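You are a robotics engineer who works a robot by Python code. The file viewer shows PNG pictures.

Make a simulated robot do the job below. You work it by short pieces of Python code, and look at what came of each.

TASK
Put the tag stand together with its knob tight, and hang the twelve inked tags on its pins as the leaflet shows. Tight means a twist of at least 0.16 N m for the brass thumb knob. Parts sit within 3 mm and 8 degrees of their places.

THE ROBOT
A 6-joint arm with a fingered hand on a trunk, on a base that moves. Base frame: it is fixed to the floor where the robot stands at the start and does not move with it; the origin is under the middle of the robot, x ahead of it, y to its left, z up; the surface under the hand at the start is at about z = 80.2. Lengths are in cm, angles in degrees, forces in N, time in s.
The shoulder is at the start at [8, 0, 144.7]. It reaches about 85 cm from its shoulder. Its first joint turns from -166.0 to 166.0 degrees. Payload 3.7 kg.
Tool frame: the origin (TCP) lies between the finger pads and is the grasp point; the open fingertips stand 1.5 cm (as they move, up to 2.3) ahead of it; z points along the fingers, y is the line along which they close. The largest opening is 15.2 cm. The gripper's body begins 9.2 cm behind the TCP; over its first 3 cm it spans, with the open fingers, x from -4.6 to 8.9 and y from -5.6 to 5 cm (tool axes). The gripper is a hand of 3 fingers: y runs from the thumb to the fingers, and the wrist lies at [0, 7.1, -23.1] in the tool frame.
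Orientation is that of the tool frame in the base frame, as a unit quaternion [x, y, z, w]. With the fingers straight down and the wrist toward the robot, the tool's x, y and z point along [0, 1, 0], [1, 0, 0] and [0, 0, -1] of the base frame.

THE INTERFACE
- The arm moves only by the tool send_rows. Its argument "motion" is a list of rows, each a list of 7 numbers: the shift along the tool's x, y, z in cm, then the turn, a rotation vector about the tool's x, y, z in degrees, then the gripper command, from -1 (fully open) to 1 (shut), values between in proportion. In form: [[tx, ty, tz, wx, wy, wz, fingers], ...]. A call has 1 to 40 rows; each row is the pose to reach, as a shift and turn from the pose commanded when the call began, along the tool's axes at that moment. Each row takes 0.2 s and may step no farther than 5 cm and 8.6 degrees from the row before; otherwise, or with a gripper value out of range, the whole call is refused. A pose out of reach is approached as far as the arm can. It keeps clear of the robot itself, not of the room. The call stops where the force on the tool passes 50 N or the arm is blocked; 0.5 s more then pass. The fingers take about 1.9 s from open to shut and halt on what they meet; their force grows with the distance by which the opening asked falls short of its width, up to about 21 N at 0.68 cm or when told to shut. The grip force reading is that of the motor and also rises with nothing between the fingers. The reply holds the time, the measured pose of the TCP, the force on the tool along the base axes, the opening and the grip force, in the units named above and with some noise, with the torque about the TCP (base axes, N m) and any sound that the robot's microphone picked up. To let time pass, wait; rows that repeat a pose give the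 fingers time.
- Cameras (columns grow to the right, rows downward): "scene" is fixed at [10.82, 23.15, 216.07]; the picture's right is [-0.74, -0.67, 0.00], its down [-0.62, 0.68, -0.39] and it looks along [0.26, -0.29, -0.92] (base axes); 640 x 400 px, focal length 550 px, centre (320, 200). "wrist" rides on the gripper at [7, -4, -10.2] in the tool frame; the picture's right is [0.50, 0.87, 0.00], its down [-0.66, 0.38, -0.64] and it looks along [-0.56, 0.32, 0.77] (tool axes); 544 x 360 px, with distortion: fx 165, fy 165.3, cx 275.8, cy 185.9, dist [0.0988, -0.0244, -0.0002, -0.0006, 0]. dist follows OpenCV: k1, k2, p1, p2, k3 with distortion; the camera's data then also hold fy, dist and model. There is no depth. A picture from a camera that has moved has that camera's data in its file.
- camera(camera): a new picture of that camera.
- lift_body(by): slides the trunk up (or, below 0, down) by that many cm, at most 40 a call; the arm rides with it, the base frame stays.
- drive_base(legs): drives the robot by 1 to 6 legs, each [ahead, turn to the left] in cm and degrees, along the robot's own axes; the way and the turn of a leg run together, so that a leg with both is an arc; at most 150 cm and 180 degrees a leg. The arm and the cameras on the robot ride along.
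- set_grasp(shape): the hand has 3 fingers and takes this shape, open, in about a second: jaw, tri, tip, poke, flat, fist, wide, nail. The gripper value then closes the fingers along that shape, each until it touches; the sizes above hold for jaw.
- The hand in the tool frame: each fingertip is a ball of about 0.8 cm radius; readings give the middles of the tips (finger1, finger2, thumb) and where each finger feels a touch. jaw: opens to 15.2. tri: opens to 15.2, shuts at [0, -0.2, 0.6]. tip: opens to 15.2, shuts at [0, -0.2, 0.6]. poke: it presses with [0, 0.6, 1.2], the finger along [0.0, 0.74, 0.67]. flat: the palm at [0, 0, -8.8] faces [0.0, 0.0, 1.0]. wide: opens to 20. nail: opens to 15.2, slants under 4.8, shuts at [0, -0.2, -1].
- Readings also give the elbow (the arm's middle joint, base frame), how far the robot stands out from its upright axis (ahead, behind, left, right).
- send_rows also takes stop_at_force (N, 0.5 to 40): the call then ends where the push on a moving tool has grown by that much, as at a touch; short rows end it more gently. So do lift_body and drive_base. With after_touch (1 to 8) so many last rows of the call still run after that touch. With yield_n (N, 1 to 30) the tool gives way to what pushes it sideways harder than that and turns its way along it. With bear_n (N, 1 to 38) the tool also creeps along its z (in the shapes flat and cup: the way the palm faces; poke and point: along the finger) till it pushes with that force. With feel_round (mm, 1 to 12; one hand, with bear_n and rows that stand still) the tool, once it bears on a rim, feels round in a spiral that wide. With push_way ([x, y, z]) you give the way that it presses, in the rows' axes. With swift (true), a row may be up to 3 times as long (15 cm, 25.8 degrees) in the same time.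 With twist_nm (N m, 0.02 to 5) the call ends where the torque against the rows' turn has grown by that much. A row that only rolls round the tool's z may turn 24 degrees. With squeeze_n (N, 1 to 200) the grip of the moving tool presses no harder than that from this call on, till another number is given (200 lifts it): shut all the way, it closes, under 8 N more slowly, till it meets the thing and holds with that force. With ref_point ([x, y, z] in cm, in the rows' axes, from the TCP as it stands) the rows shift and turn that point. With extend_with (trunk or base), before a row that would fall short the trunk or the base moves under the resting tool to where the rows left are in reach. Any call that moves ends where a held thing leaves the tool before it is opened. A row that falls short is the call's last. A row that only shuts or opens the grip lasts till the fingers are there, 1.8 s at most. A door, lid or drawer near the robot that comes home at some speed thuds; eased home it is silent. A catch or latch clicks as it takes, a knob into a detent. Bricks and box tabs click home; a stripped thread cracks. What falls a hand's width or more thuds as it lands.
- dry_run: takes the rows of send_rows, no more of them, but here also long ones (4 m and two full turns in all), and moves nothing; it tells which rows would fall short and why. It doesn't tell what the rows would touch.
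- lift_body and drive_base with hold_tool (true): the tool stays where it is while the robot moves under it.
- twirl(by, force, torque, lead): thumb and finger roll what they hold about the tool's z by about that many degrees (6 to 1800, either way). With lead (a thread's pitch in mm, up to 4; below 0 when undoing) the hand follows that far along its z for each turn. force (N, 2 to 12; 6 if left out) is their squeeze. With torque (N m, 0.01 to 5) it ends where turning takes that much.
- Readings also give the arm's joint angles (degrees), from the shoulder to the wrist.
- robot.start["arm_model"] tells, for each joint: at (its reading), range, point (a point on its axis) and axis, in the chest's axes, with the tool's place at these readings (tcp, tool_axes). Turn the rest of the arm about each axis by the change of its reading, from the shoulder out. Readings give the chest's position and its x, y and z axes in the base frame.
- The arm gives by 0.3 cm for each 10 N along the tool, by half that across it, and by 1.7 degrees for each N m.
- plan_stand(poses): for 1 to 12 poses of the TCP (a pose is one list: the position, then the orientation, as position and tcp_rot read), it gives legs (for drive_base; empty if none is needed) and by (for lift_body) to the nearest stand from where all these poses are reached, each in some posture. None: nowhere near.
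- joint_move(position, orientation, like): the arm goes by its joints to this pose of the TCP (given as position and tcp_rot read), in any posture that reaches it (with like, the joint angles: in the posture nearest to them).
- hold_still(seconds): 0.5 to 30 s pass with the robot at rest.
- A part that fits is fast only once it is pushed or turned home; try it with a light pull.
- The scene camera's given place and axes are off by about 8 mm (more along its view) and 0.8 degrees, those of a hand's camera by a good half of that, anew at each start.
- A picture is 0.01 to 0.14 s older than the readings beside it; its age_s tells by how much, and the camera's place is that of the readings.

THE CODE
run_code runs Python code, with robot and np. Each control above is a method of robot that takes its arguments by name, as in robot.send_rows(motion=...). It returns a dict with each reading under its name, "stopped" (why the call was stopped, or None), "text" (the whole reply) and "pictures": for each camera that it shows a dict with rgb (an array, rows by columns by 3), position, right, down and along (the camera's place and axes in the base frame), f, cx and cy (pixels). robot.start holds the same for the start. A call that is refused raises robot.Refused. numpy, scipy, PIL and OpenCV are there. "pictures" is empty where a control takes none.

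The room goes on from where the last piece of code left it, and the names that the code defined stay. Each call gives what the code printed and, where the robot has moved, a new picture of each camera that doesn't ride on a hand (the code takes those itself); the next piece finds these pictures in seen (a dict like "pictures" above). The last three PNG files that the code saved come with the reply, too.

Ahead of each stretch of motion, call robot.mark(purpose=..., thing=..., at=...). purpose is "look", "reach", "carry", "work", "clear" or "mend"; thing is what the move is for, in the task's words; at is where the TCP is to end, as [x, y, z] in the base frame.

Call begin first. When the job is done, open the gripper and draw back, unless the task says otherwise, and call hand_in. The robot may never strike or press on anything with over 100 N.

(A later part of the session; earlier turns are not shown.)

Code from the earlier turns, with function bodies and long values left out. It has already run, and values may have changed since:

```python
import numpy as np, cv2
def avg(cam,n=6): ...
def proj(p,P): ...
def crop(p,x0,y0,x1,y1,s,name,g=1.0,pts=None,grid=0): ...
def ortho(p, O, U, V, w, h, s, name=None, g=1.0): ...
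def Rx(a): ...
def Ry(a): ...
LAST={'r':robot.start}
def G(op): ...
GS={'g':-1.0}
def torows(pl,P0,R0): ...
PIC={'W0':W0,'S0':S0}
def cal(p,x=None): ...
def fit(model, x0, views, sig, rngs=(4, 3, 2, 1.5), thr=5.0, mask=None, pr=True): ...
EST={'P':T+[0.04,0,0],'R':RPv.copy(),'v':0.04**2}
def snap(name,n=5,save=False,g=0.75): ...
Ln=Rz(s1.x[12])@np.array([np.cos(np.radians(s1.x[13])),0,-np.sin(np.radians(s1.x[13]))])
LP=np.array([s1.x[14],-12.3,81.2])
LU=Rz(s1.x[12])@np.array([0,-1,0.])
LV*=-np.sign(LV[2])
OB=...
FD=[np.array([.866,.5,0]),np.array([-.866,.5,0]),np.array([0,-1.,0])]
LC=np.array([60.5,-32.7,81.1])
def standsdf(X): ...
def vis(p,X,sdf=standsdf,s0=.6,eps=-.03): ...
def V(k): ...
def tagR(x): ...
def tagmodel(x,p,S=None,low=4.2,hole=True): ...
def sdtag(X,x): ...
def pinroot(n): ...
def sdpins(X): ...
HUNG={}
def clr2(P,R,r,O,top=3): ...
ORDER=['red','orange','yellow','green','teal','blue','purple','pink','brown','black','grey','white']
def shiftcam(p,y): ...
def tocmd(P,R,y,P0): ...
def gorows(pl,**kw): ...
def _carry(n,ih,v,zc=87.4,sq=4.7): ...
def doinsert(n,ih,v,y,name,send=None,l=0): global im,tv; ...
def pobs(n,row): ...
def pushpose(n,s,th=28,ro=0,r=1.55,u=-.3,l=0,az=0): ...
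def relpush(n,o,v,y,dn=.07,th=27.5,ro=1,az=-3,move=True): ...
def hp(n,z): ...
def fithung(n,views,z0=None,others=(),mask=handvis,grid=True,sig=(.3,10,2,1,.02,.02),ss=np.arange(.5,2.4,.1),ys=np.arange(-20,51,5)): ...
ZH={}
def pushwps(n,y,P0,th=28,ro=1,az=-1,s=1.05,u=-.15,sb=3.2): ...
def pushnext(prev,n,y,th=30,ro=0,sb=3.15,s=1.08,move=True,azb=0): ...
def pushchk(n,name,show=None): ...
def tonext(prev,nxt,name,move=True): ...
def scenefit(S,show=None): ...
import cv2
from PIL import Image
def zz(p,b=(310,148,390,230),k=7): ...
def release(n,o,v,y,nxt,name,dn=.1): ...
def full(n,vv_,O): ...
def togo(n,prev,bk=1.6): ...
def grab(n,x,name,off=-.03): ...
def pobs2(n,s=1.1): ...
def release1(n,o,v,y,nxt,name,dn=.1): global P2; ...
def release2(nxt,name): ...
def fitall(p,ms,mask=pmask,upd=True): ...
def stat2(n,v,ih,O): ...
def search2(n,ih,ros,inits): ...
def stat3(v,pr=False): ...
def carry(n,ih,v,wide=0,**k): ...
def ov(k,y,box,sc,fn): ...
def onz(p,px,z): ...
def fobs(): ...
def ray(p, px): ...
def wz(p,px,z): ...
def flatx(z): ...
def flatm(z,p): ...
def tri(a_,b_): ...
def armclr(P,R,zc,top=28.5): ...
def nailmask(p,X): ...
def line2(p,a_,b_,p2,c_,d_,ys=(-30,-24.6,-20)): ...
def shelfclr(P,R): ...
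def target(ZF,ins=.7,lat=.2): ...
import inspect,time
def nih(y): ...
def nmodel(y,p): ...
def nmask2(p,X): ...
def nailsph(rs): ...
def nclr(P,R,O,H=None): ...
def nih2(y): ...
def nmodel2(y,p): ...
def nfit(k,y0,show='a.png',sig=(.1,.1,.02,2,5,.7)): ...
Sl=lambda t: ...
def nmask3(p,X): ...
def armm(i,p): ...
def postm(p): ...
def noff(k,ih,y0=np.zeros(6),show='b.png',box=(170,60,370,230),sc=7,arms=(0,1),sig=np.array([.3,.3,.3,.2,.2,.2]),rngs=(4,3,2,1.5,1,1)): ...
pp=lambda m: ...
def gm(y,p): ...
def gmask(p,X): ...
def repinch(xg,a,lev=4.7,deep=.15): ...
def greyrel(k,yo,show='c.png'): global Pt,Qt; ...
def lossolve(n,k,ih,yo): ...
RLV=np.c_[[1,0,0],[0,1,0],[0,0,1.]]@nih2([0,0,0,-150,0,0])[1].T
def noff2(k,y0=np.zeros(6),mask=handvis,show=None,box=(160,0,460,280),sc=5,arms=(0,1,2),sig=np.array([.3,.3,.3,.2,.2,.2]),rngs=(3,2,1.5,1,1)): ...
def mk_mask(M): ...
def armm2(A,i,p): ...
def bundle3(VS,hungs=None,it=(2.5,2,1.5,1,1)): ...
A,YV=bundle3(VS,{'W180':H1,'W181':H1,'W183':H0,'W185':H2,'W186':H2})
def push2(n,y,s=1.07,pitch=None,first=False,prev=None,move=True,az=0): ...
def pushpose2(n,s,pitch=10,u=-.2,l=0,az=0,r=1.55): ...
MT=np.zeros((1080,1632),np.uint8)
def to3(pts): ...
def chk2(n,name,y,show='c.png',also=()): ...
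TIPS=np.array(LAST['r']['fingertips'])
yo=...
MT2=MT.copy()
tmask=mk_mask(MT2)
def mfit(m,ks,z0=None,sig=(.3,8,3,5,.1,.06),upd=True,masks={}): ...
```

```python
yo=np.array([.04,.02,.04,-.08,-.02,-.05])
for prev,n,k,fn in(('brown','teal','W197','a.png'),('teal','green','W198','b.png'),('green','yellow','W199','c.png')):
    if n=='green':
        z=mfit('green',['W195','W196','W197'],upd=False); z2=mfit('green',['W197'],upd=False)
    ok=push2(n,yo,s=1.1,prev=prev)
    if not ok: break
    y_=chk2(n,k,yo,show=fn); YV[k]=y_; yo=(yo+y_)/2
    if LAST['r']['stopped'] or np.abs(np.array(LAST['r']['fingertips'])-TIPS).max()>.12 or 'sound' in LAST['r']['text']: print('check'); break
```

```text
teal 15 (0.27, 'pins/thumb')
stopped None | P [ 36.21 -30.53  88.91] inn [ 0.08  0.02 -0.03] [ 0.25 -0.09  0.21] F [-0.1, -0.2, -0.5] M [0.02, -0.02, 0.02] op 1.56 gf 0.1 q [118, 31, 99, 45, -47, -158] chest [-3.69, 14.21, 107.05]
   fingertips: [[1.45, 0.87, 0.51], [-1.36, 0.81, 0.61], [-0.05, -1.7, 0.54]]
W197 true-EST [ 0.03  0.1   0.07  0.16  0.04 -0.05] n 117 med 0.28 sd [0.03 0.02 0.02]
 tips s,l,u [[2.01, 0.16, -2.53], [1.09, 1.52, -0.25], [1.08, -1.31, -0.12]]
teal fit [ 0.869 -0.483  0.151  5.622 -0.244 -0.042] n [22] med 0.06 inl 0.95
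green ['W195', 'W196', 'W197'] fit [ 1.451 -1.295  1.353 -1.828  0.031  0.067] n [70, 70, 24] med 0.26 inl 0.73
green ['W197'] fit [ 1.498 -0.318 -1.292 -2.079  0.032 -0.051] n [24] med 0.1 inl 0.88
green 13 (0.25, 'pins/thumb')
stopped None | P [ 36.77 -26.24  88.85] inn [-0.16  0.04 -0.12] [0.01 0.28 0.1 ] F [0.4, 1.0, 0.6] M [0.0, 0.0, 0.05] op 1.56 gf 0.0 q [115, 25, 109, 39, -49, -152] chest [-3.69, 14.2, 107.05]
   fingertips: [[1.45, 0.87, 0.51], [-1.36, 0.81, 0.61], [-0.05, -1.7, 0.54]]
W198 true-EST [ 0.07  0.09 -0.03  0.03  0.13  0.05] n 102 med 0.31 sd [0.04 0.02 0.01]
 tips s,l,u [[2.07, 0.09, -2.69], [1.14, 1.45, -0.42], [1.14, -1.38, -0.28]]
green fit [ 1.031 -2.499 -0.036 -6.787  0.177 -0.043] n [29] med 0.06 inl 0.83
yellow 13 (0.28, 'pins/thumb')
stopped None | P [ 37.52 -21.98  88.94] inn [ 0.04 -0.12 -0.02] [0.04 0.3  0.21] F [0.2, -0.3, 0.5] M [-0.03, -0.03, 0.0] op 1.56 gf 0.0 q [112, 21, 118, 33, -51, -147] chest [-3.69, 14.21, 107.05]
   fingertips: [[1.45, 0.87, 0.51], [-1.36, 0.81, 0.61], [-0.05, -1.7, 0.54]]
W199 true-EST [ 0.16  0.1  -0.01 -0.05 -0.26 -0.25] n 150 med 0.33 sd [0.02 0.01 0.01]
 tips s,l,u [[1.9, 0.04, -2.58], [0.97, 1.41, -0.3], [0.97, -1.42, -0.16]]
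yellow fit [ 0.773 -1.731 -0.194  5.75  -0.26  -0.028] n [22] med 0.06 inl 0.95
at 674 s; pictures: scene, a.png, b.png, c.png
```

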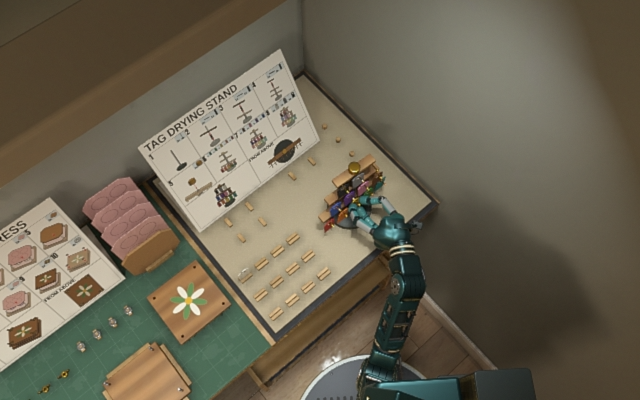

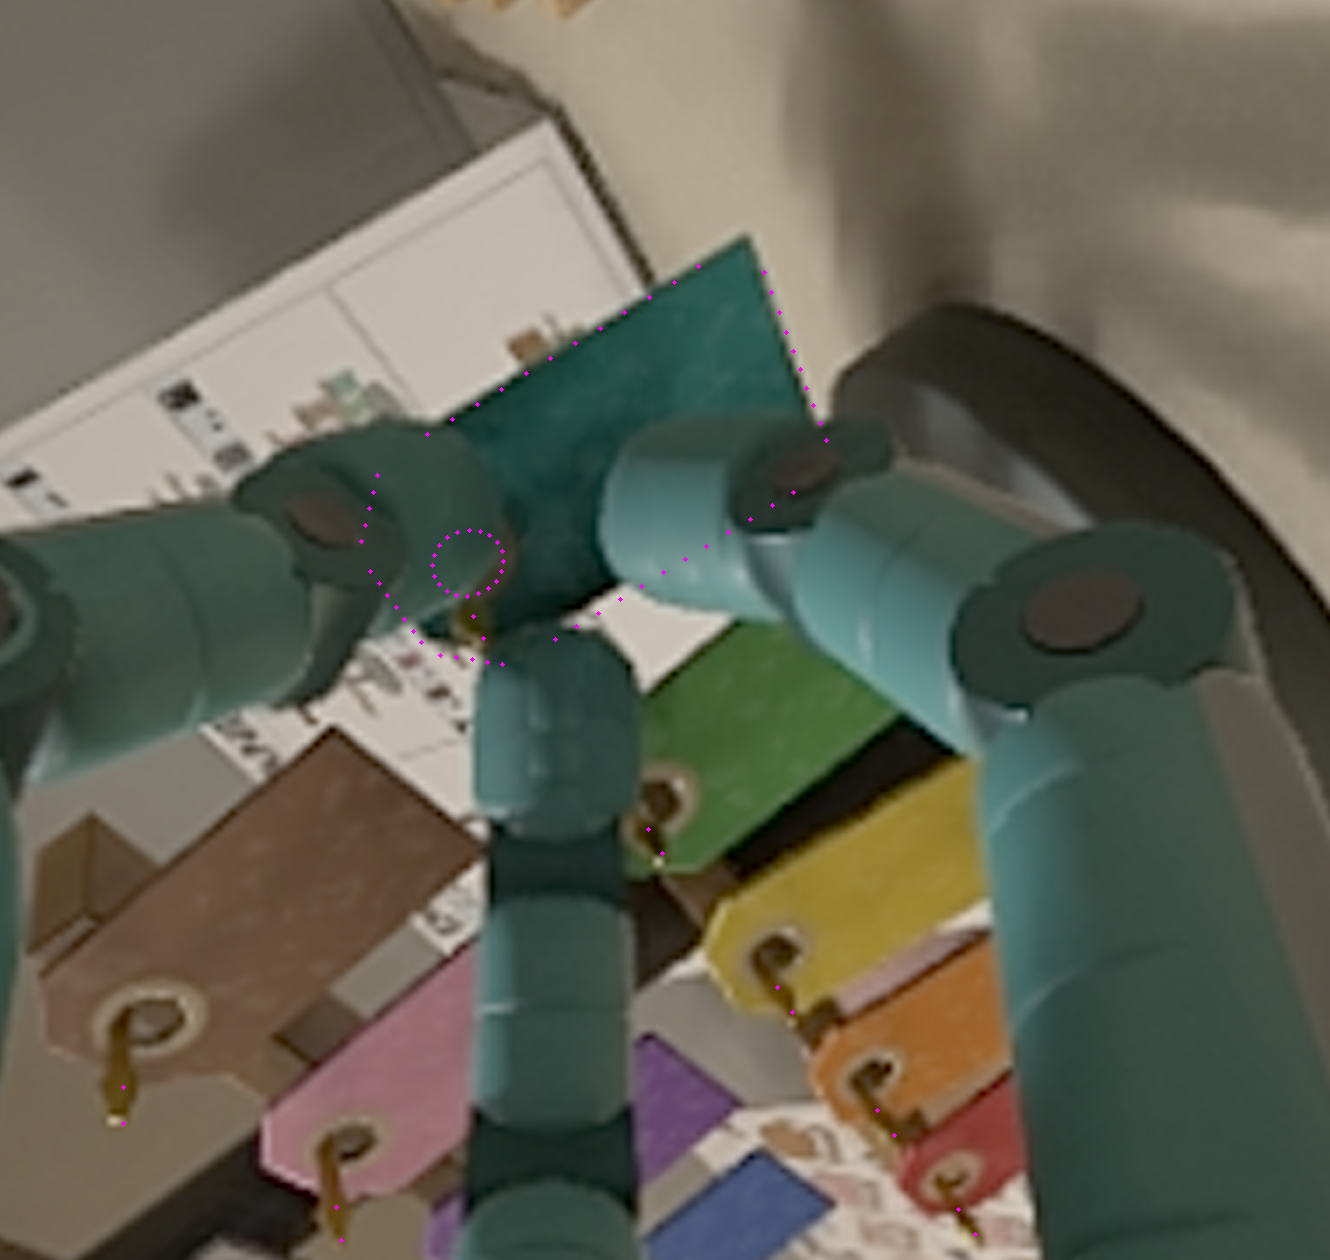

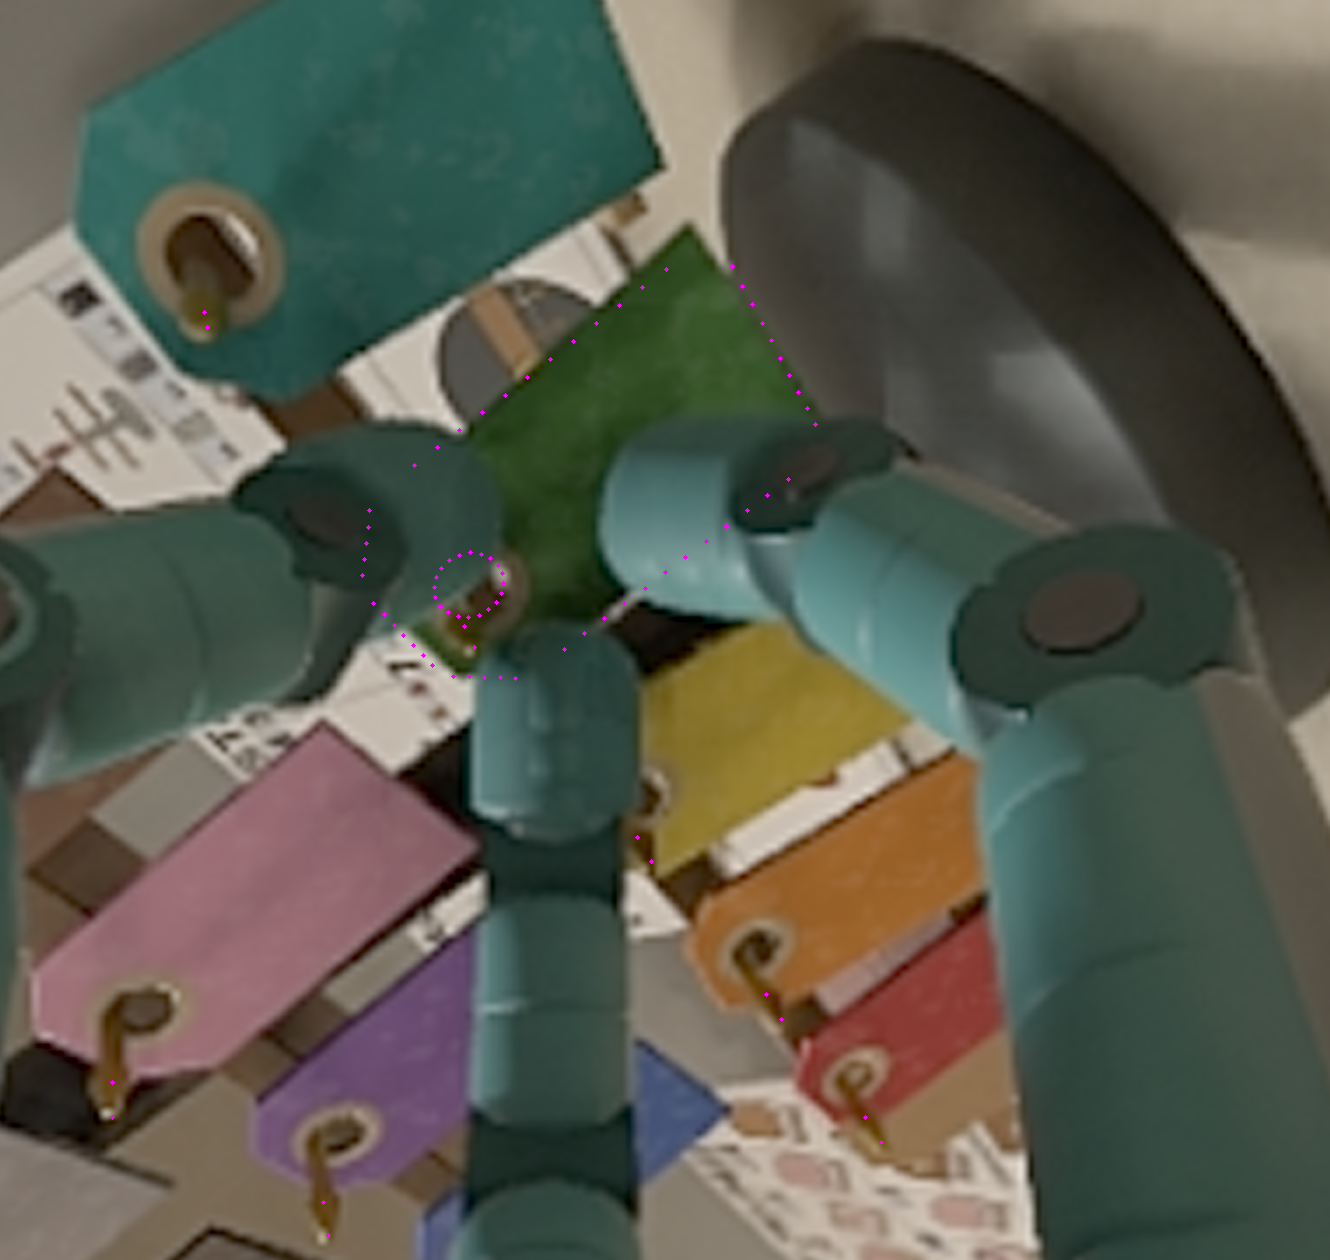

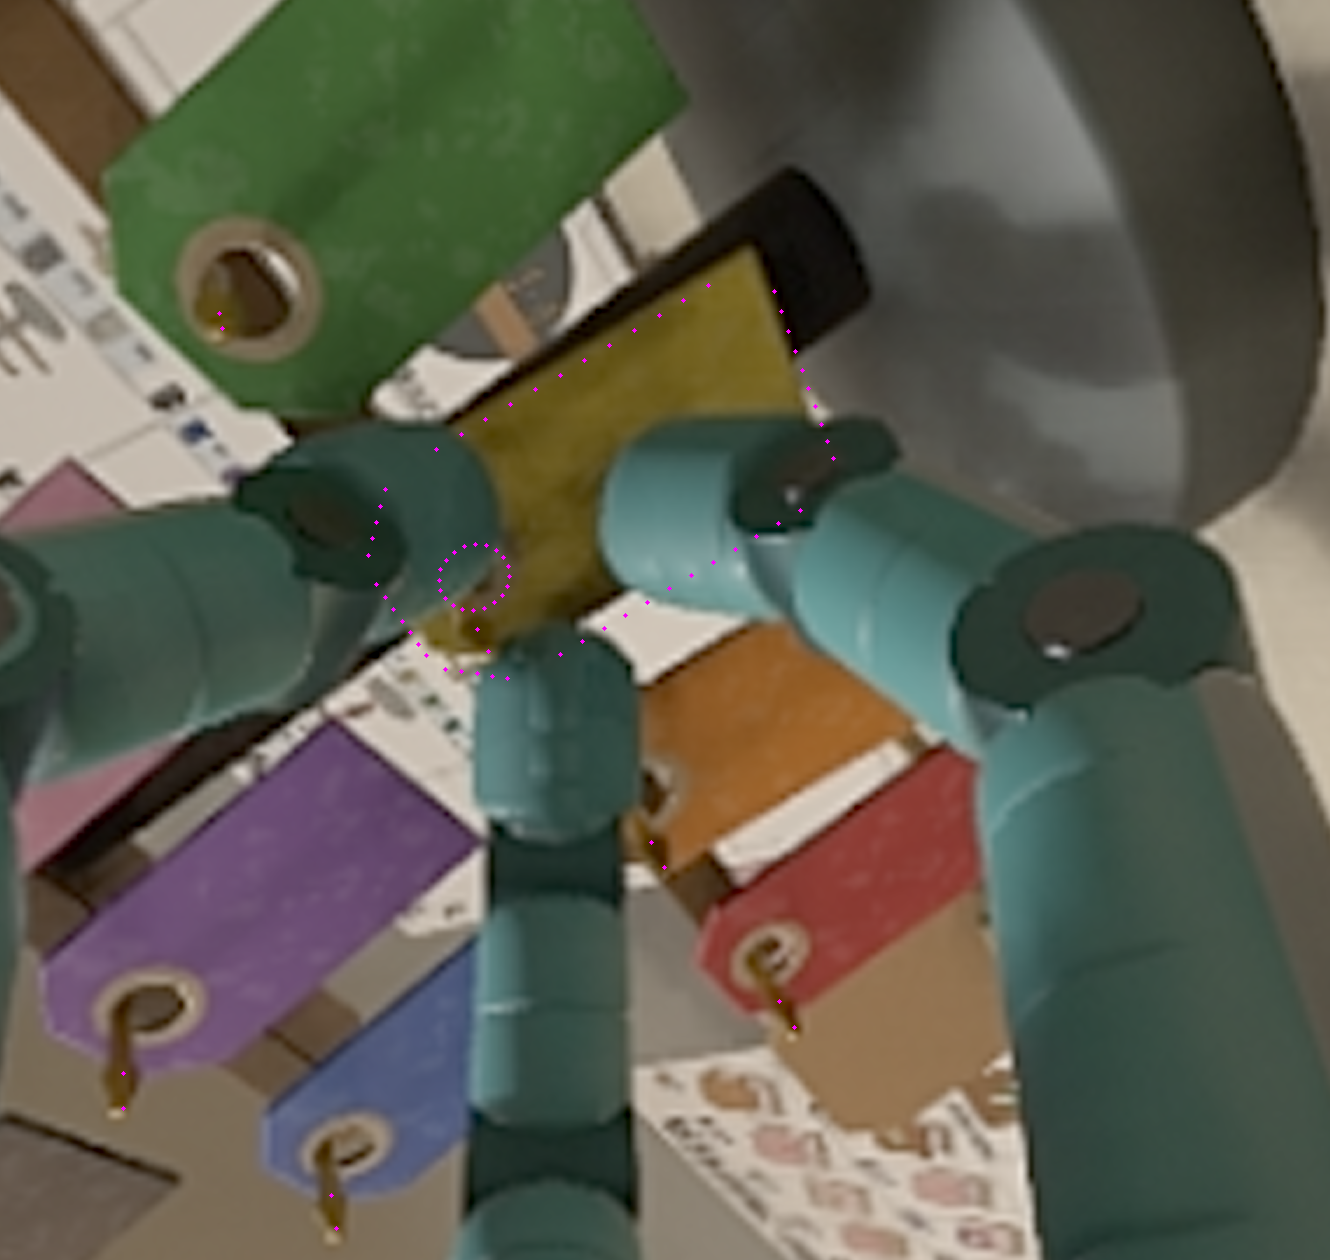

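```python
for m,r_ in(('teal',5),('yellow',5),('green',-6),('pink',-4),('brown',-6)): ZH[m][3]=r_; ZH[m][4]=-.035*r_; ZH[m][0]=1.0; HUNG[m]=hp(m,ZH[m])
mfit('brown',['W197']); mfit('pink',['W197','W198']); mfit('purple',['W195','W196','W198','W199']); mfit('blue',['W195','W196','W199'])
mfit('teal',['W197','W198']); mfit('green',['W198','W199']); mfit('orange',['W190','W194','W197','W198','W199']); mfit('red',['W190','W193','W198','W199']); mfit('yellow',['W199'])
def pinzoom(lst,fn):
    ims=[]
    for m,k in lst:
        p=shiftcam(V(k),YV[k]); a,Rb=pinroot(m); q=proj(p,(a-Rb[:,0]*1.5)[None])[0]
        o=crop(p,q[0]-13,q[1]-15,q[0]+13,q[1]+15,12,None,g=.6,pts=[a-Rb[:,0]*s for s in(0,.5,1,1.5,2,2.5)]); cv2.putText(o,m+' '+k,(4,16),0,.55,(0,255,255),1); ims.append(cv2.resize(o,(312,360)))
    while len(ims)%5: ims.append(ims[0]*0)
    Image.fromarray(np.vstack([np.hstack(ims[i:i+5]) for i in range(0,len(ims),5)])).save(fn)
pinzoom([('grey','W195'),('black','W194'),('black','W195'),('grey','W196'),('blue','W199'),('purple','W199'),('pink','W198'),('brown','W197'),('red','W199'),('orange','W198'),('teal','W198'),('green','W199'),('yellow','W197'),('blue','W195'),('purple','W196')],'a.png')
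```

```text
brown ['W197'] fit [ 1.039  0.004 -1.611 -4.576  0.098 -0.092] n [65] med 0.14 inl 0.71
pink ['W197', 'W198'] fit [ 1.059 -2.757 -1.491 -2.953  0.01  -0.131] n [47, 64] med 0.21 inl 0.82
purple ['W195', 'W196', 'W198', 'W199'] fit [ 0.935  1.094 -1.6   -4.232  0.121 -0.037] n [25, 55, 48, 68] med 0.24 inl 0.76
blue ['W195', 'W196', 'W199'] fit [ 1.11   0.971 -1.787 -2.959  0.106 -0.119] n [54, 47, 47] med 0.41 inl 0.59
teal ['W197', 'W198'] fit [ 0.72  -1.966  0.435  5.015 -0.169 -0.042] n [22, 70] med 0.16 inl 0.84
green ['W198', 'W199'] fit [ 0.864  1.015  1.4   -6.529  0.261 -0.04 ] n [29, 68] med 0.24 inl 0.8
orange ['W190', 'W194', 'W197', 'W198', 'W199'] fit [ 1.146  0.735  1.158  4.019 -0.113 -0.077] n [71, 71, 47, 55, 23] med 0.41 inl 0.55
red ['W190', 'W193', 'W198', 'W199'] fit [ 0.948 -0.115  1.389 -6.703  0.281 -0.035] n [63, 71, 51, 56] med 0.28 inl 0.73
yellow ['W199'] fit [ 0.731  0.038 -0.581  5.748 -0.22  -0.051] n [22] med 0.06 inl 0.95
at 674 s; pictures: a.png
```

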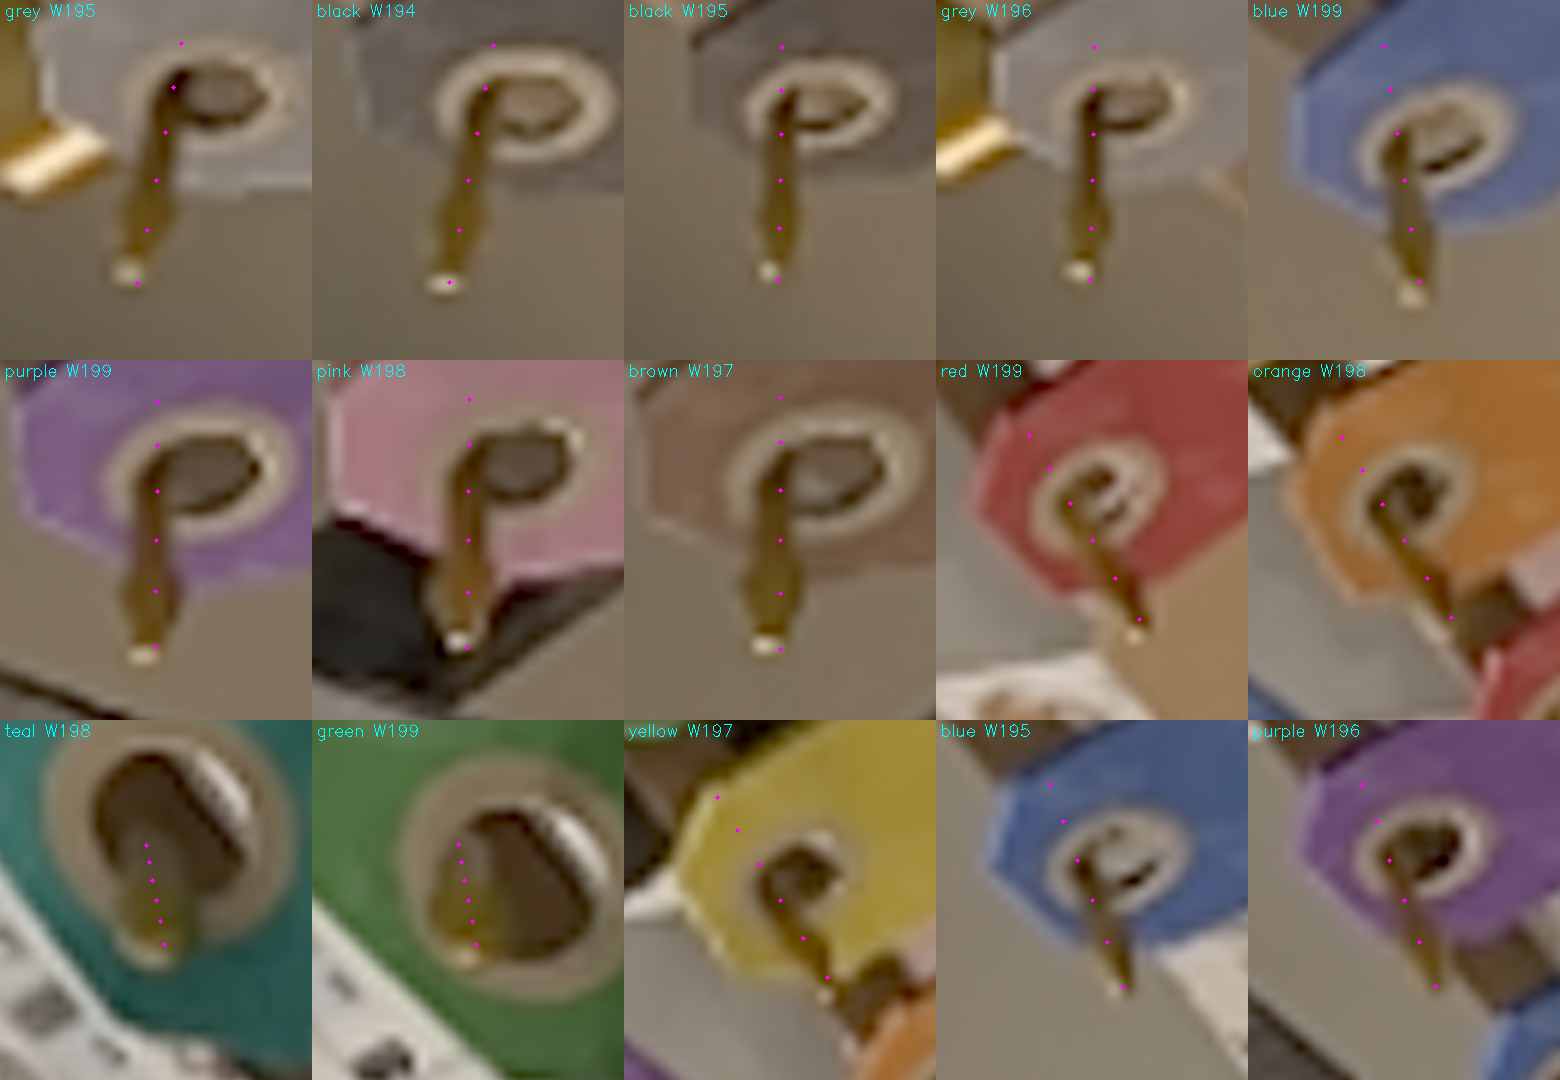

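```python
S=cal(avg('scene',4))
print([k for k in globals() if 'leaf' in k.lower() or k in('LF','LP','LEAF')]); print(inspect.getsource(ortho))
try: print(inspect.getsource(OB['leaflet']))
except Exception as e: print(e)
# place of the FROM ABOVE panel from two views
pa=shiftcam(V('W199'),YV['W199']); pb=shiftcam(V('W196'),YV['W196']); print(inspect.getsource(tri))
print(list(PIC)[:60])
```

```text
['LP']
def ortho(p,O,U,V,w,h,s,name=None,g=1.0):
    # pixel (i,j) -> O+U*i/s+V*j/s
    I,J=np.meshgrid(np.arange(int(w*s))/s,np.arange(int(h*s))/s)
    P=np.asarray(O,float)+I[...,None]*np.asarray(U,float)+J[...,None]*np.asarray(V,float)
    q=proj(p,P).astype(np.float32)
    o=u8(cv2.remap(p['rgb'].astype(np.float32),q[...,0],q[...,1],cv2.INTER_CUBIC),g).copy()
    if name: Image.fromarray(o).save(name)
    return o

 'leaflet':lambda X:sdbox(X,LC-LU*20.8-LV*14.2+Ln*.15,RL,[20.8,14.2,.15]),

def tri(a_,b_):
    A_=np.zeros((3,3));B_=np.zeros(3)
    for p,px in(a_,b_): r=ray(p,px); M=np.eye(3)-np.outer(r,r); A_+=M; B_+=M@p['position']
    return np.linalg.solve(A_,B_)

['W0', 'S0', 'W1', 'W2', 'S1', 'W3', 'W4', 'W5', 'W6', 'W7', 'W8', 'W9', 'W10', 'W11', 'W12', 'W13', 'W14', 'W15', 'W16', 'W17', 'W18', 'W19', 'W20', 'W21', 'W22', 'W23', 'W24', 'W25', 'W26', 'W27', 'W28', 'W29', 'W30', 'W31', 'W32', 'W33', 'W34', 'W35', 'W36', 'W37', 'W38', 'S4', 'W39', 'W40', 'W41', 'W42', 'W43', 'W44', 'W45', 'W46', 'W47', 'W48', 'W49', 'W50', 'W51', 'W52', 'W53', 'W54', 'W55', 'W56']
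at 674 s; pictures: none, as the robot has not moved
```

```python
print(LC,LU,LV,Ln,LP)
# find panel centre from the scene picture
r=ray(S,(285,150)); Cc=S['position']+r*((LC-S['position'])@Ln)/(r@Ln); print(Cc,(Cc-LC)@LU,(Cc-LC)@LV)
rk=[]
for k,p in PIC.items():
    if not k.startswith('W'): continue
    try: p=V(k)
    except Exception: continue
    d=Cc-p['position']
    if d@p['along']/np.linalg.norm(d)<.5: continue
    q=proj(p,np.array([Cc,Cc+LU,Cc+LV]))
    if not(10<q[0,0]<534 and 10<q[0,1]<350): continue
    rk.append((round(float(np.linalg.norm(q[2]-q[0])),1),round(float(np.linalg.norm(q[1]-q[0])),1),k))
rk.sort(reverse=True); print(rk[:24])
ims=[]
for a,b,k in rk[:12]:
    o=ortho(V(k),Cc+LU*6+LV*4,-LU,-LV,12,8,32,g=.8); cv2.putText(o,k,(4,16),0,.55,(0,255,255),1); ims.append(o)
Image.fromarray(np.vstack([np.hstack(ims[i:i+4]) for i in range(0,12,4)])).save('a.png')
```

```text
[ 60.5 -32.7  81.1] [-0.11861368 -0.99294048  0.        ] [-0.49490405  0.05911975 -0.86693416] [ 0.86081402 -0.10283025 -0.49842268] [ 62.88516161 -12.3         81.2       ]
[ 64.28621909 -22.45966184  85.52639157] -10.617143656274553 -5.105799009669976
[(19.9, 15.2, 'W6'), (12.6, 8.5, 'W28'), (11.8, 12.7, 'W23'), (11.1, 10.4, 'W3'), (10.7, 10.9, 'W105'), (10.3, 10.8, 'W109'), (10.2, 10.6, 'W106'), (10.0, 7.3, 'W62'), (9.9, 9.8, 'W159a'), (9.9, 9.6, 'W128'), (9.8, 9.7, 'W159'), (9.6, 10.2, 'W104'), (9.6, 9.3, 'W116'), (9.6, 9.3, 'W115'), (9.4, 7.8, 'W40'), (9.4, 7.8, 'W39'), (9.3, 9.3, 'W127'), (8.9, 8.3, 'W133'), (8.9, 8.3, 'W101'), (8.7, 8.9, 'W158'), (8.7, 8.6, 'W114'), (8.6, 7.9, 'W153'), (8.5, 7.8, 'W153a'), (8.3, 7.9, 'W100')]
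at 674 s; pictures: a.png
```

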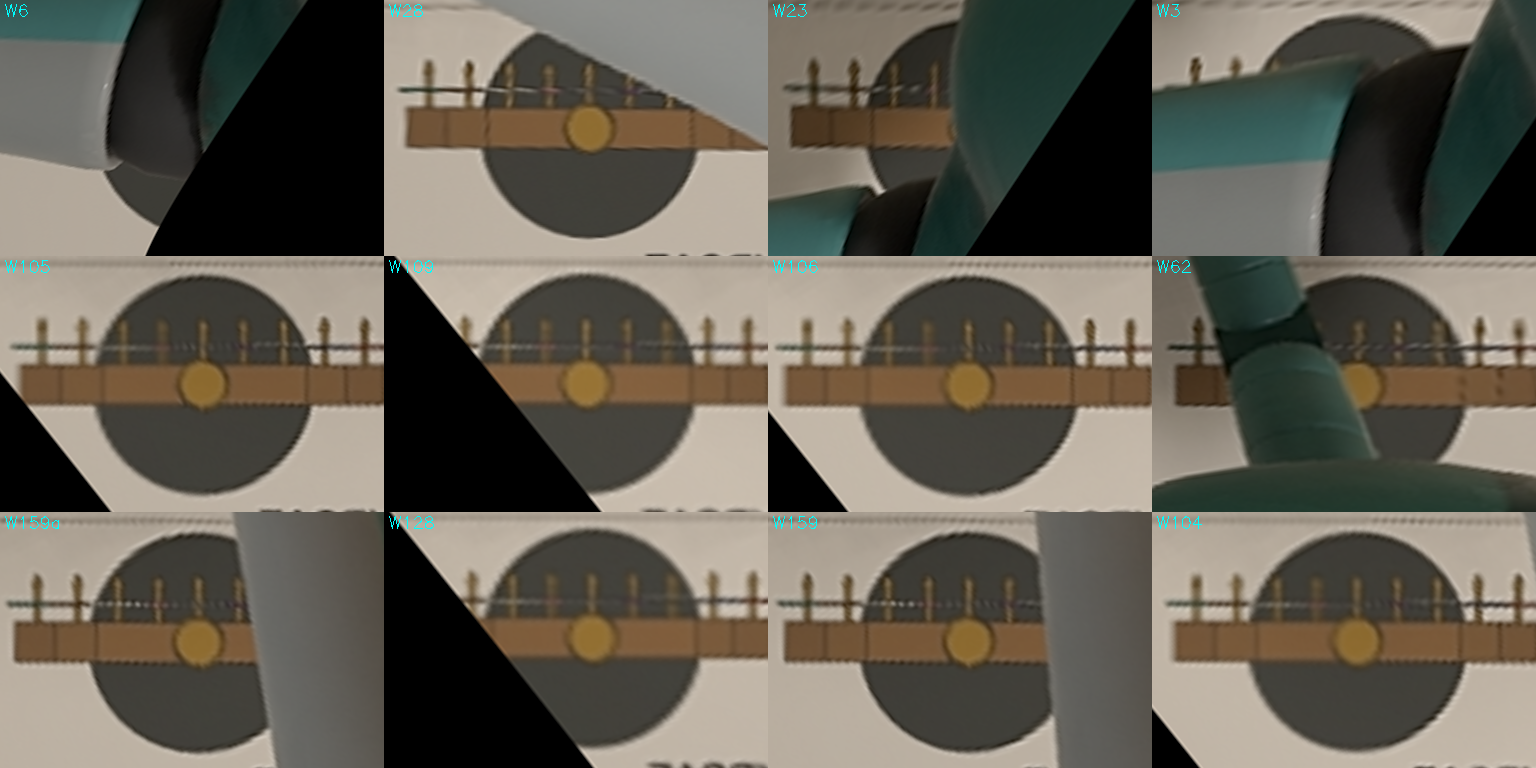

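```python
from scipy.ndimage import gaussian_filter1d as gf1
from scipy.signal import find_peaks
for k in('W28','W23','W105','W106','W104','W159','W159a'):
    o=ortho(V(k),Cc+LU*6+LV*4,-LU,-LV,12,8,96,g=1).astype(np.float32); g_=o.mean(2)
    # pins on the light ground at the left
    yb=(o[:,:, 0]-o[:,:,2]); row=int(96*2.2); pr=gf1((o[row-12:row+12,:,0]-o[row-12:row+12,:,2]).mean(0)/(g_[row-12:row+12].mean(0)+20),4); pk=find_peaks(pr,distance=90,prominence=.04)[0]
    sp=np.diff(pk); sp=sp[(sp>110)&(sp<132)]; sc=np.mean(sp)/2.195
    x0=(pk[0]+pk[1])//2; col=gf1(g_[:,x0-25:x0+25].mean(1),2); d=np.gradient(col)
    yt=np.argmin(col[230:295])+230; e1=np.argmin(d[298:350])+298; e2=np.argmax(d[420:470])+420
    print(k,pk,'px/cm %.1f'%sc,'arm width %.2f'%((e2-e1)/sc),'tag from arm centre %.2f -> s %.2f'%(((e1+e2)/2-yt)/sc,((e1+e2)/2-yt)/sc-1.095))
ortho(V('W28'),Cc+LU*6+LV*3,-LU,-LV,8,4.5,180,'a.png',g=.9);
```

```text
W28 [133 256 358 498 625] px/cm 56.9 arm width 2.25 tag from arm centre 1.97 -> s 0.87
W23 [137 259 388 508] px/cm 56.3 arm width 2.24 tag from arm centre 1.95 -> s 0.86
W105 [ 125  246  360  486  601  733  840  973 1093] px/cm 54.3 arm width 2.28 tag from arm centre 2.10 -> s 1.00
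W106 [ 116  237  350  479  591  714  853  966 1086] px/cm 54.1 arm width 2.31 tag from arm centre 2.10 -> s 1.00
W104 [ 132  253  363  494  606  728  846  978 1099] px/cm 55.0 arm width 2.29 tag from arm centre 2.07 -> s 0.98
W159 [117 240 345 472 591 714] px/cm 56.0 arm width 2.28 tag from arm centre 2.00 -> s 0.90
W159a [111 233 340 466 584 716] px/cm 55.6 arm width 2.27 tag from arm centre 2.03 -> s 0.94
at 674 s; pictures: a.png
```

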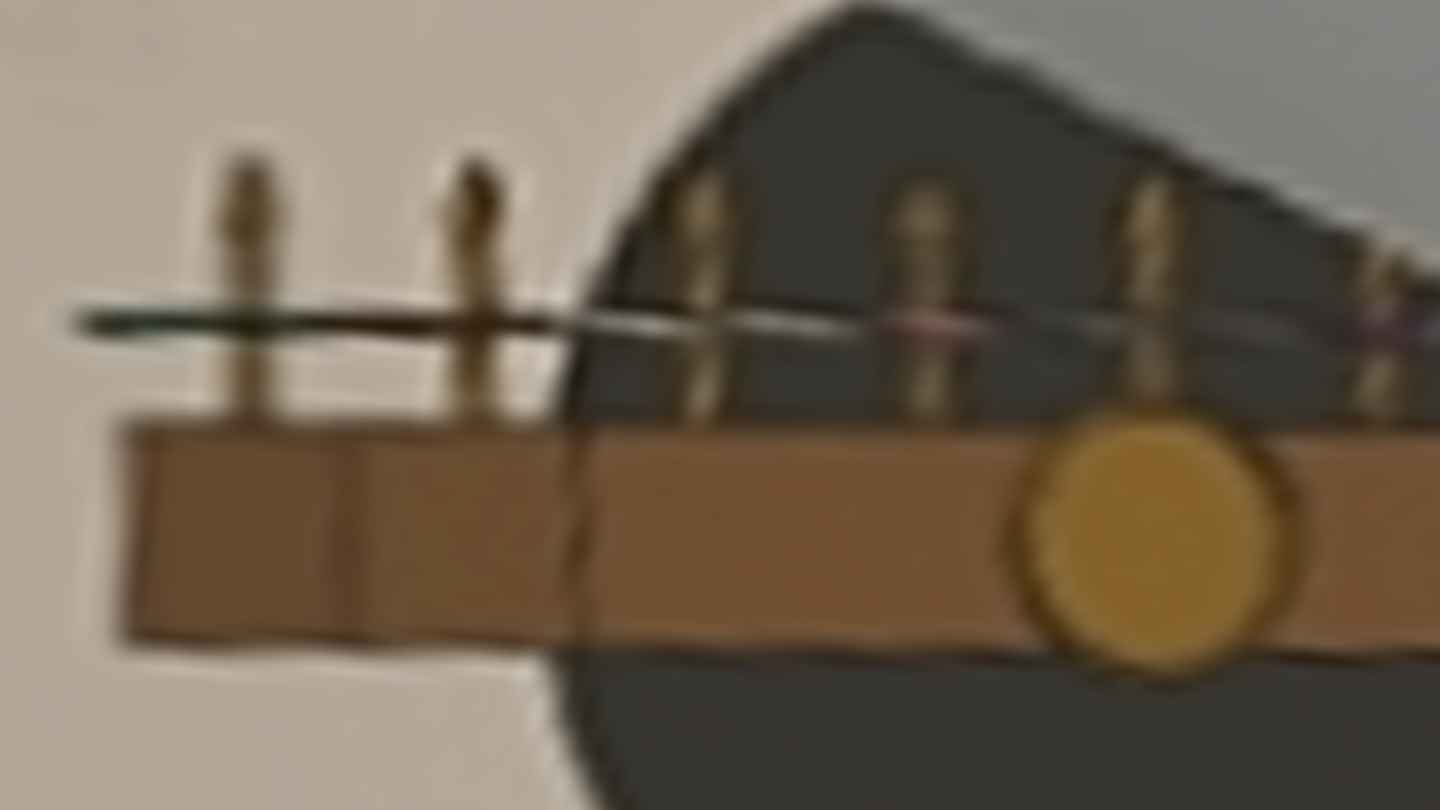

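```python
S=cal(avg('scene',16)); PIC['S9']=S['raw']
crop(S,312,150,395,240,14,'s.png',g=.7)
```

```text
at 674 s; pictures: s.png
```

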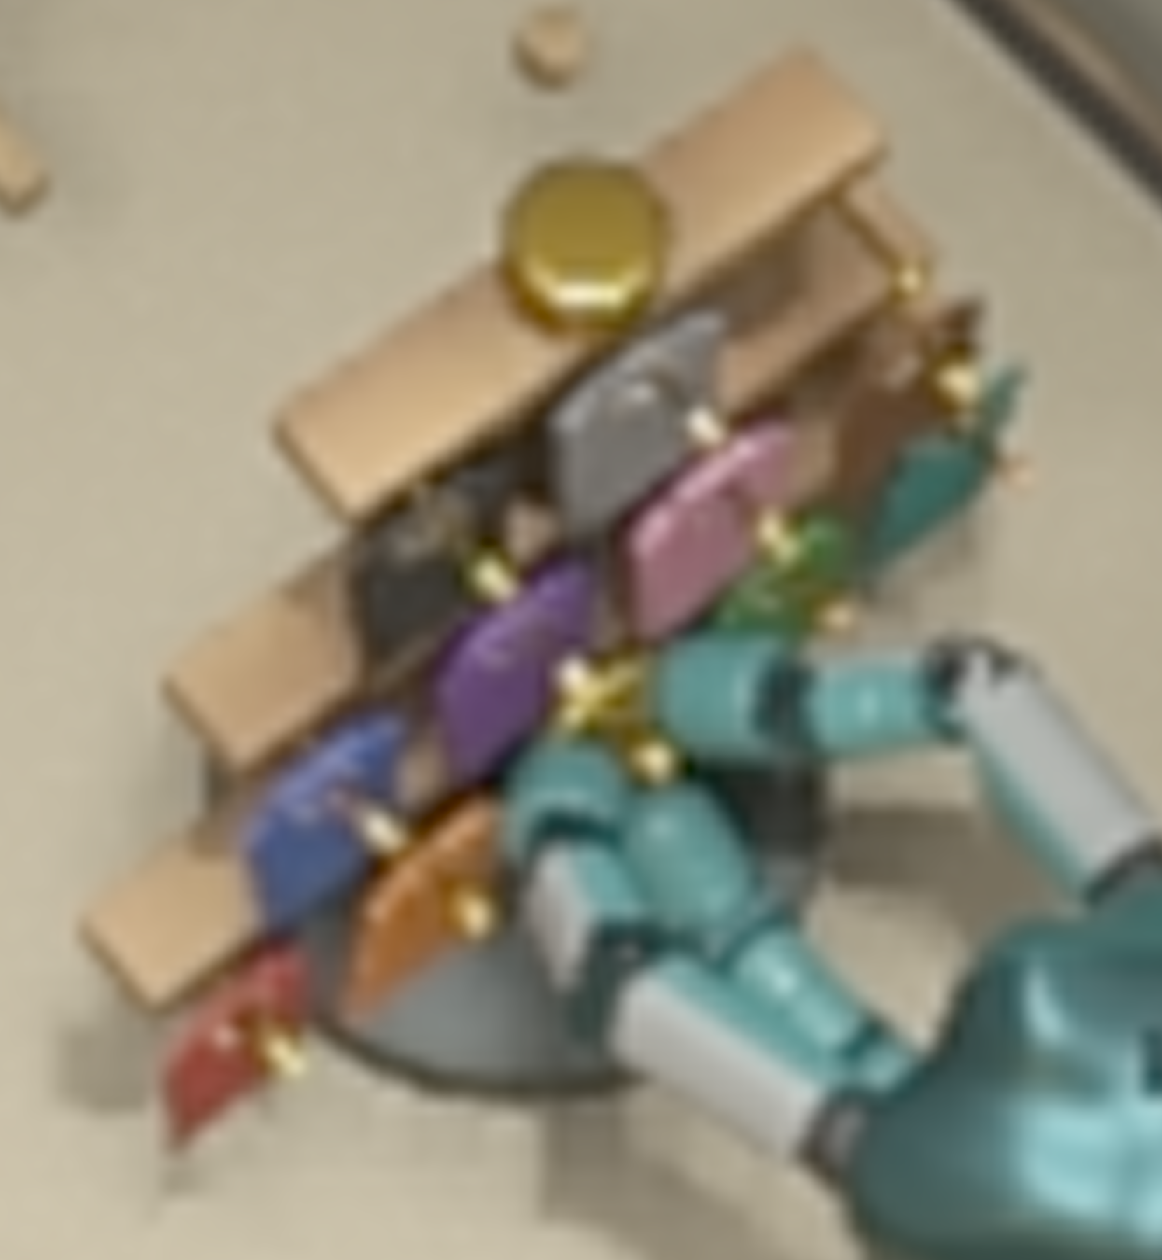

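```python
x=scenefit(S); S2=dict(S); S2['position']=S['position']-[x[0],x[1],0]
allm=lambda p,X:np.ones(len(X),bool)
def sfit(m,S2,mask=allm):
    z0=ZH[m].copy(); z0[2]=0; z0[5]=-.05; z0[4]=-.035*z0[3]; others=[HUNG[k] for k in HUNG if k!=m]
    sdf=lambda Y:np.minimum.reduce([standsdf(Y)]+[sdtag(Y,x)-.08 for x in others]+[sdpins(Y)-.15])
    ok=vis(S2,tagmodel(hp(m,z0),S2,low=5.75,hole=False)[0],sdf)&mask(S2,tagmodel(hp(m,z0),S2,low=5.75,hole=False)[0]); print(m,end=' ')
    return fit(lambda z,p:tagmodel(hp(m,z),p,low=5.75,hole=False),z0,[S2],(.4,6,.5,.7,.03,.02),rngs=(1.2,1,1),thr=3,mask=lambda p,X:ok)
ZS={m:sfit(m,S2) for m in ORDER if m in HUNG and m not in('yellow',)}
crop(S2,312,150,395,240,14,'s.png',g=.7,pts=np.vstack([tagmodel(hp(m,z),S2,low=5.75,hole=False)[0] for m,z in ZS.items()]+[[pinroot(m)[0]-pinroot(m)[1][:,0]*2.5 for m in ORDER]]))
```

```text
fit [ 0.051 -0.072  2.384  2.255  0.447] n [309] med 0.37 inl 0.63
yaws [-10.39  -9.11  -8.36]
red fit [ 0.989 -0.685  0.494 -6.226  0.224 -0.049] n [49] med 0.17 inl 0.88
orange fit [ 1.155  0.923  0.685  3.775 -0.168 -0.046] n [49] med 0.12 inl 0.98
green fit [ 0.689 -7.262  0.048 -6.312  0.244 -0.052] n [42] med 0.16 inl 0.76
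teal fit [ 0.708  3.038 -0.542  4.893 -0.174 -0.05 ] n [36] med 0.14 inl 0.92
blue fit [ 1.107  0.679  1.272 -3.201  0.091 -0.048] n [51] med 0.14 inl 0.94
purple fit [ 0.882  2.532  0.587 -3.961  0.149 -0.05 ] n [50] med 0.2 inl 0.8
pink fit [ 0.824  0.784  0.504 -3.875  0.093 -0.048] n [49] med 0.15 inl 0.9
brown fit [ 0.968  1.565 -0.434 -4.289  0.181 -0.054] n [48] med 0.25 inl 0.69
black fit [ 0.618 -4.831  1.125 -3.506  0.029 -0.042] n [49] med 0.6 inl 0.45
grey fit [ 0.746 -0.365  0.682 -6.34   0.154 -0.043] n [50] med 0.19 inl 0.86
at 674 s; pictures: s.png
```

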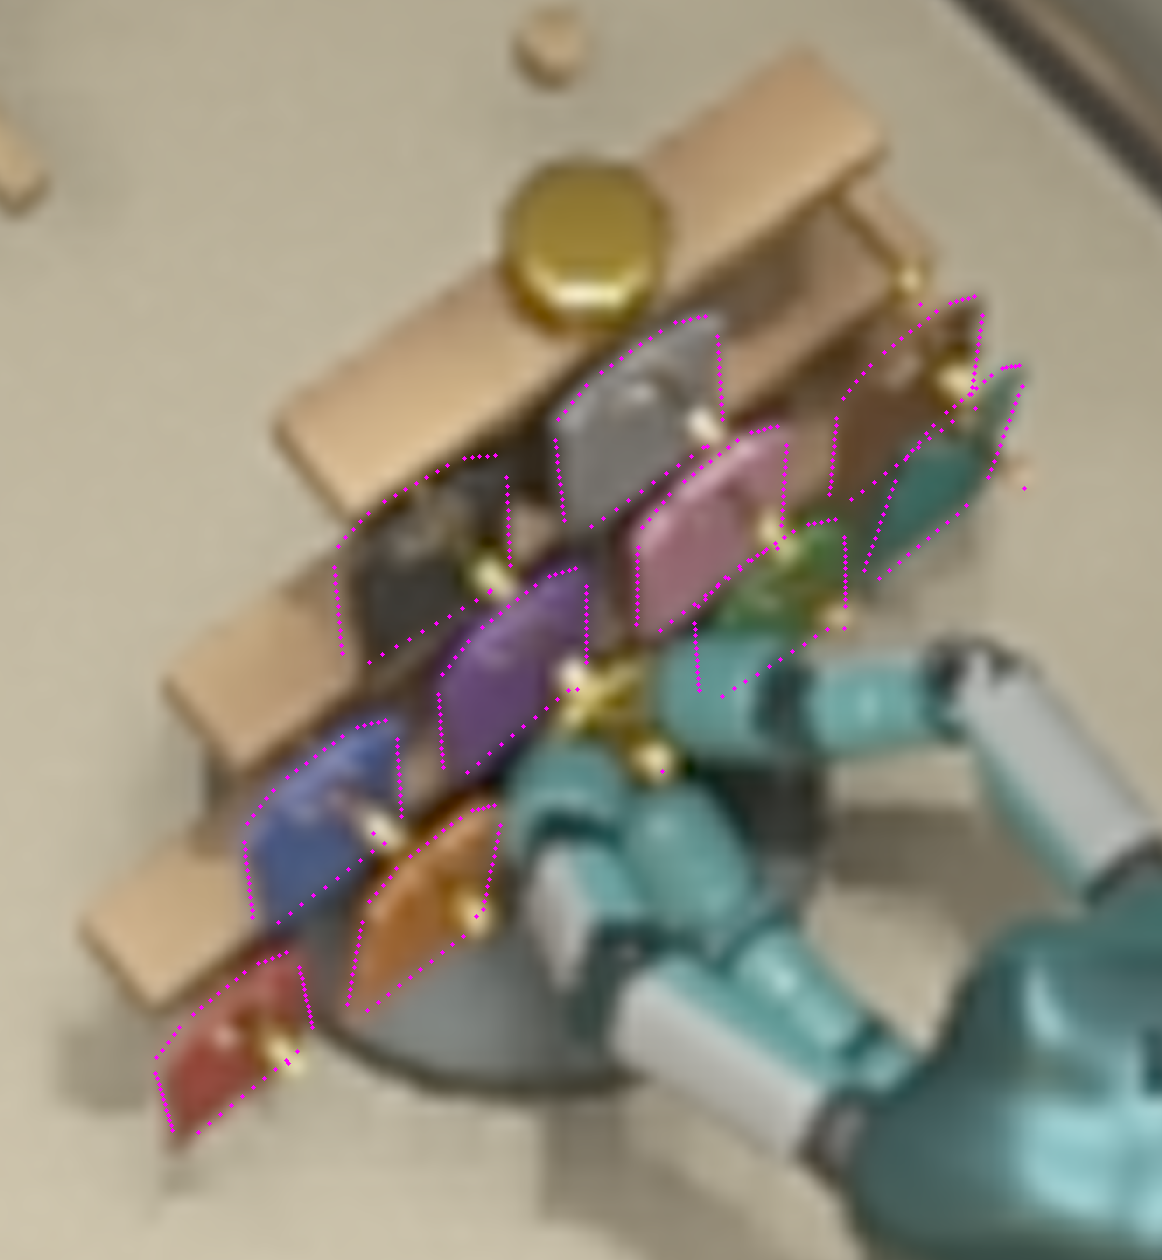

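```python
def tipsat(r): return np.array([d*r+[0,0,.58] for d in FD])
def edgepose(n,s,pitch=20,u=-1.4,r=2.25,roll=0,l=0):
    # s as in pushpose2 (ball model); mid of thumb and finger 2 at opening radius r
    a,Rb=pinroot(n); R=Rb@Rx(roll)@Ry(pitch)@RLV; T_=tipsat(r); mid=R@((T_[1]+T_[2])/2); return a+Rb@[-(s+.875),l,u]-mid,R
yo=YV['W199'].copy(); P0=EST['P'].copy(); R0=EST['R'].copy(); Rb=pinroot('yellow')[1]
xg=hp('yellow',ZH['yellow']); c_=xg[:3]+tagR(xg)@[0,0,-1.8]; lc=((c_-pinroot('yellow')[0])@Rb)[1]; print('tag centre line at',lc)
f=lambda s:tocmd(*edgepose('yellow',s,roll=3,l=lc),yo,P0)
pl=[(P0-Rb[:,0]*.3,R0,GS['g']),((P0-Rb[:,0]*.35+f(1.35)[0])/2,f(1.35)[1],G(2.5)),(*f(1.35),G(3.4)),(*f(1.2),G(3.4)),(*f(1.0),G(3.4)),(*f(.8),G(3.4))]
O=fobs(); O.pop('yellow'); print([clr2(P+yo[:3],R,.8+(1-g)*3.8,O,3) for P,R,g in pl[2:]]); t=robot.dry_run(motion=torows(pl,P0,R0))['text']; print(t)
```

```text
tag centre line at -0.09879500897838582
[[(0.14, 'pins/thumb'), (0.15, 'foot/f1'), (0.38, 'orange/f2')], [(0.02, 'pins/thumb'), (0.06, 'foot/f1'), (0.26, 'orange/f2')], [(-0.14, 'pins/thumb'), (-0.03, 'foot/f1'), (0.11, 'green/thumb')], [(-0.28, 'pins/thumb'), (-0.1, 'foot/f1'), (-0.06, 'green/thumb')]]
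every row is in reach
fingertips at the last pose, as now bent (base frame): [[37.7, -21.9, 85.8], [38.7, -20.7, 88.2], [38.3, -23.5, 88.0]]
at 674 s; pictures: scene
```

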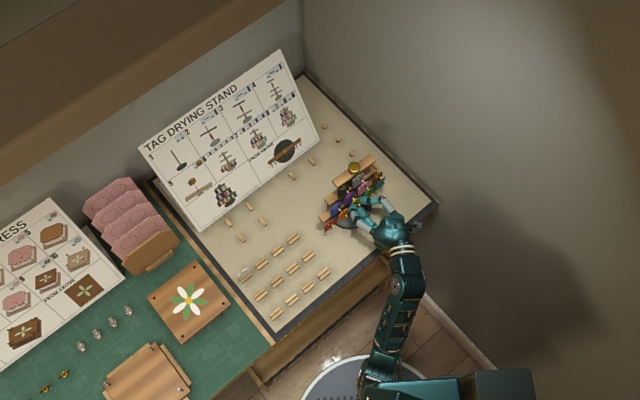

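```python
for pt,u_ in((20,-.5),(25,-.5),(30,-.4)):
    f=lambda s:tocmd(*edgepose('yellow',s,pitch=pt,u=u_,roll=2,l=-.15),yo,P0)
    P,R=f(.8); print(pt,u_,clr2(P+yo[:3],R,2.5,O,5),clr2(P+yo[:3],R,2.2,O,3))
```

```text
20 -0.5 [(-0.12, 'green/thumb'), (-0.03, 'orange/f2'), (0.04, 'pins/thumb'), (0.79, 'foot/f1'), (0.81, 'stand/thumb')] [(0.07, 'green/thumb'), (0.14, 'pins/thumb'), (0.16, 'orange/f2')]
25 -0.5 [(-0.13, 'green/thumb'), (-0.05, 'orange/f2'), (0.06, 'pins/thumb'), (0.8, 'stand/thumb'), (0.96, 'pink/thumb')] [(0.07, 'green/thumb'), (0.15, 'orange/f2'), (0.15, 'pins/thumb')]
30 -0.4 [(-0.14, 'green/thumb'), (-0.05, 'orange/f2'), (0.18, 'pins/thumb'), (0.73, 'pink/thumb'), (0.79, 'stand/thumb')] [(0.07, 'green/thumb'), (0.14, 'orange/f2'), (0.25, 'pins/thumb')]
at 674 s; pictures: none, as the robot has not moved
```

```python
P0=EST['P'].copy(); R0=EST['R'].copy()
f=lambda s:tocmd(*edgepose('yellow',s,pitch=24,u=-.45,roll=2,l=-.16),yo,P0)
pl=[(P0-Rb[:,0]*.3,R0,GS['g']),((P0-Rb[:,0]*.4+f(1.4)[0])/2,f(1.4)[1],G(2.5)),(*f(1.4),G(3.4)),(*f(1.3),G(3.4)),(*f(1.15),G(3.4))]
robot.mark(purpose='mend',thing='yellow tag',at=[float(x) for x in f(.82)[0]]); r=gorows(pl,stop_at_force=2.5)
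p=snap('W200',6); crop(p,190,90,380,270,7,'c.png',g=.65)
```

```text
stopped None | P [ 37.18 -22.09  88.55] inn [ 0.06 -0.05  0.08] [ 0.21 -0.11 -0.12] F [0.5, 0.2, -0.3] M [0.01, 0.03, -0.01] op 3.42 gf 0.2 q [112, 23, 119, 30, -58, -144] chest [-3.69, 14.21, 107.05]
   fingertips: [[2.17, 1.31, 0.64], [-2.19, 1.32, 0.58], [-0.03, -2.46, 0.7]]
at 675 s; pictures: scene, c.png
```

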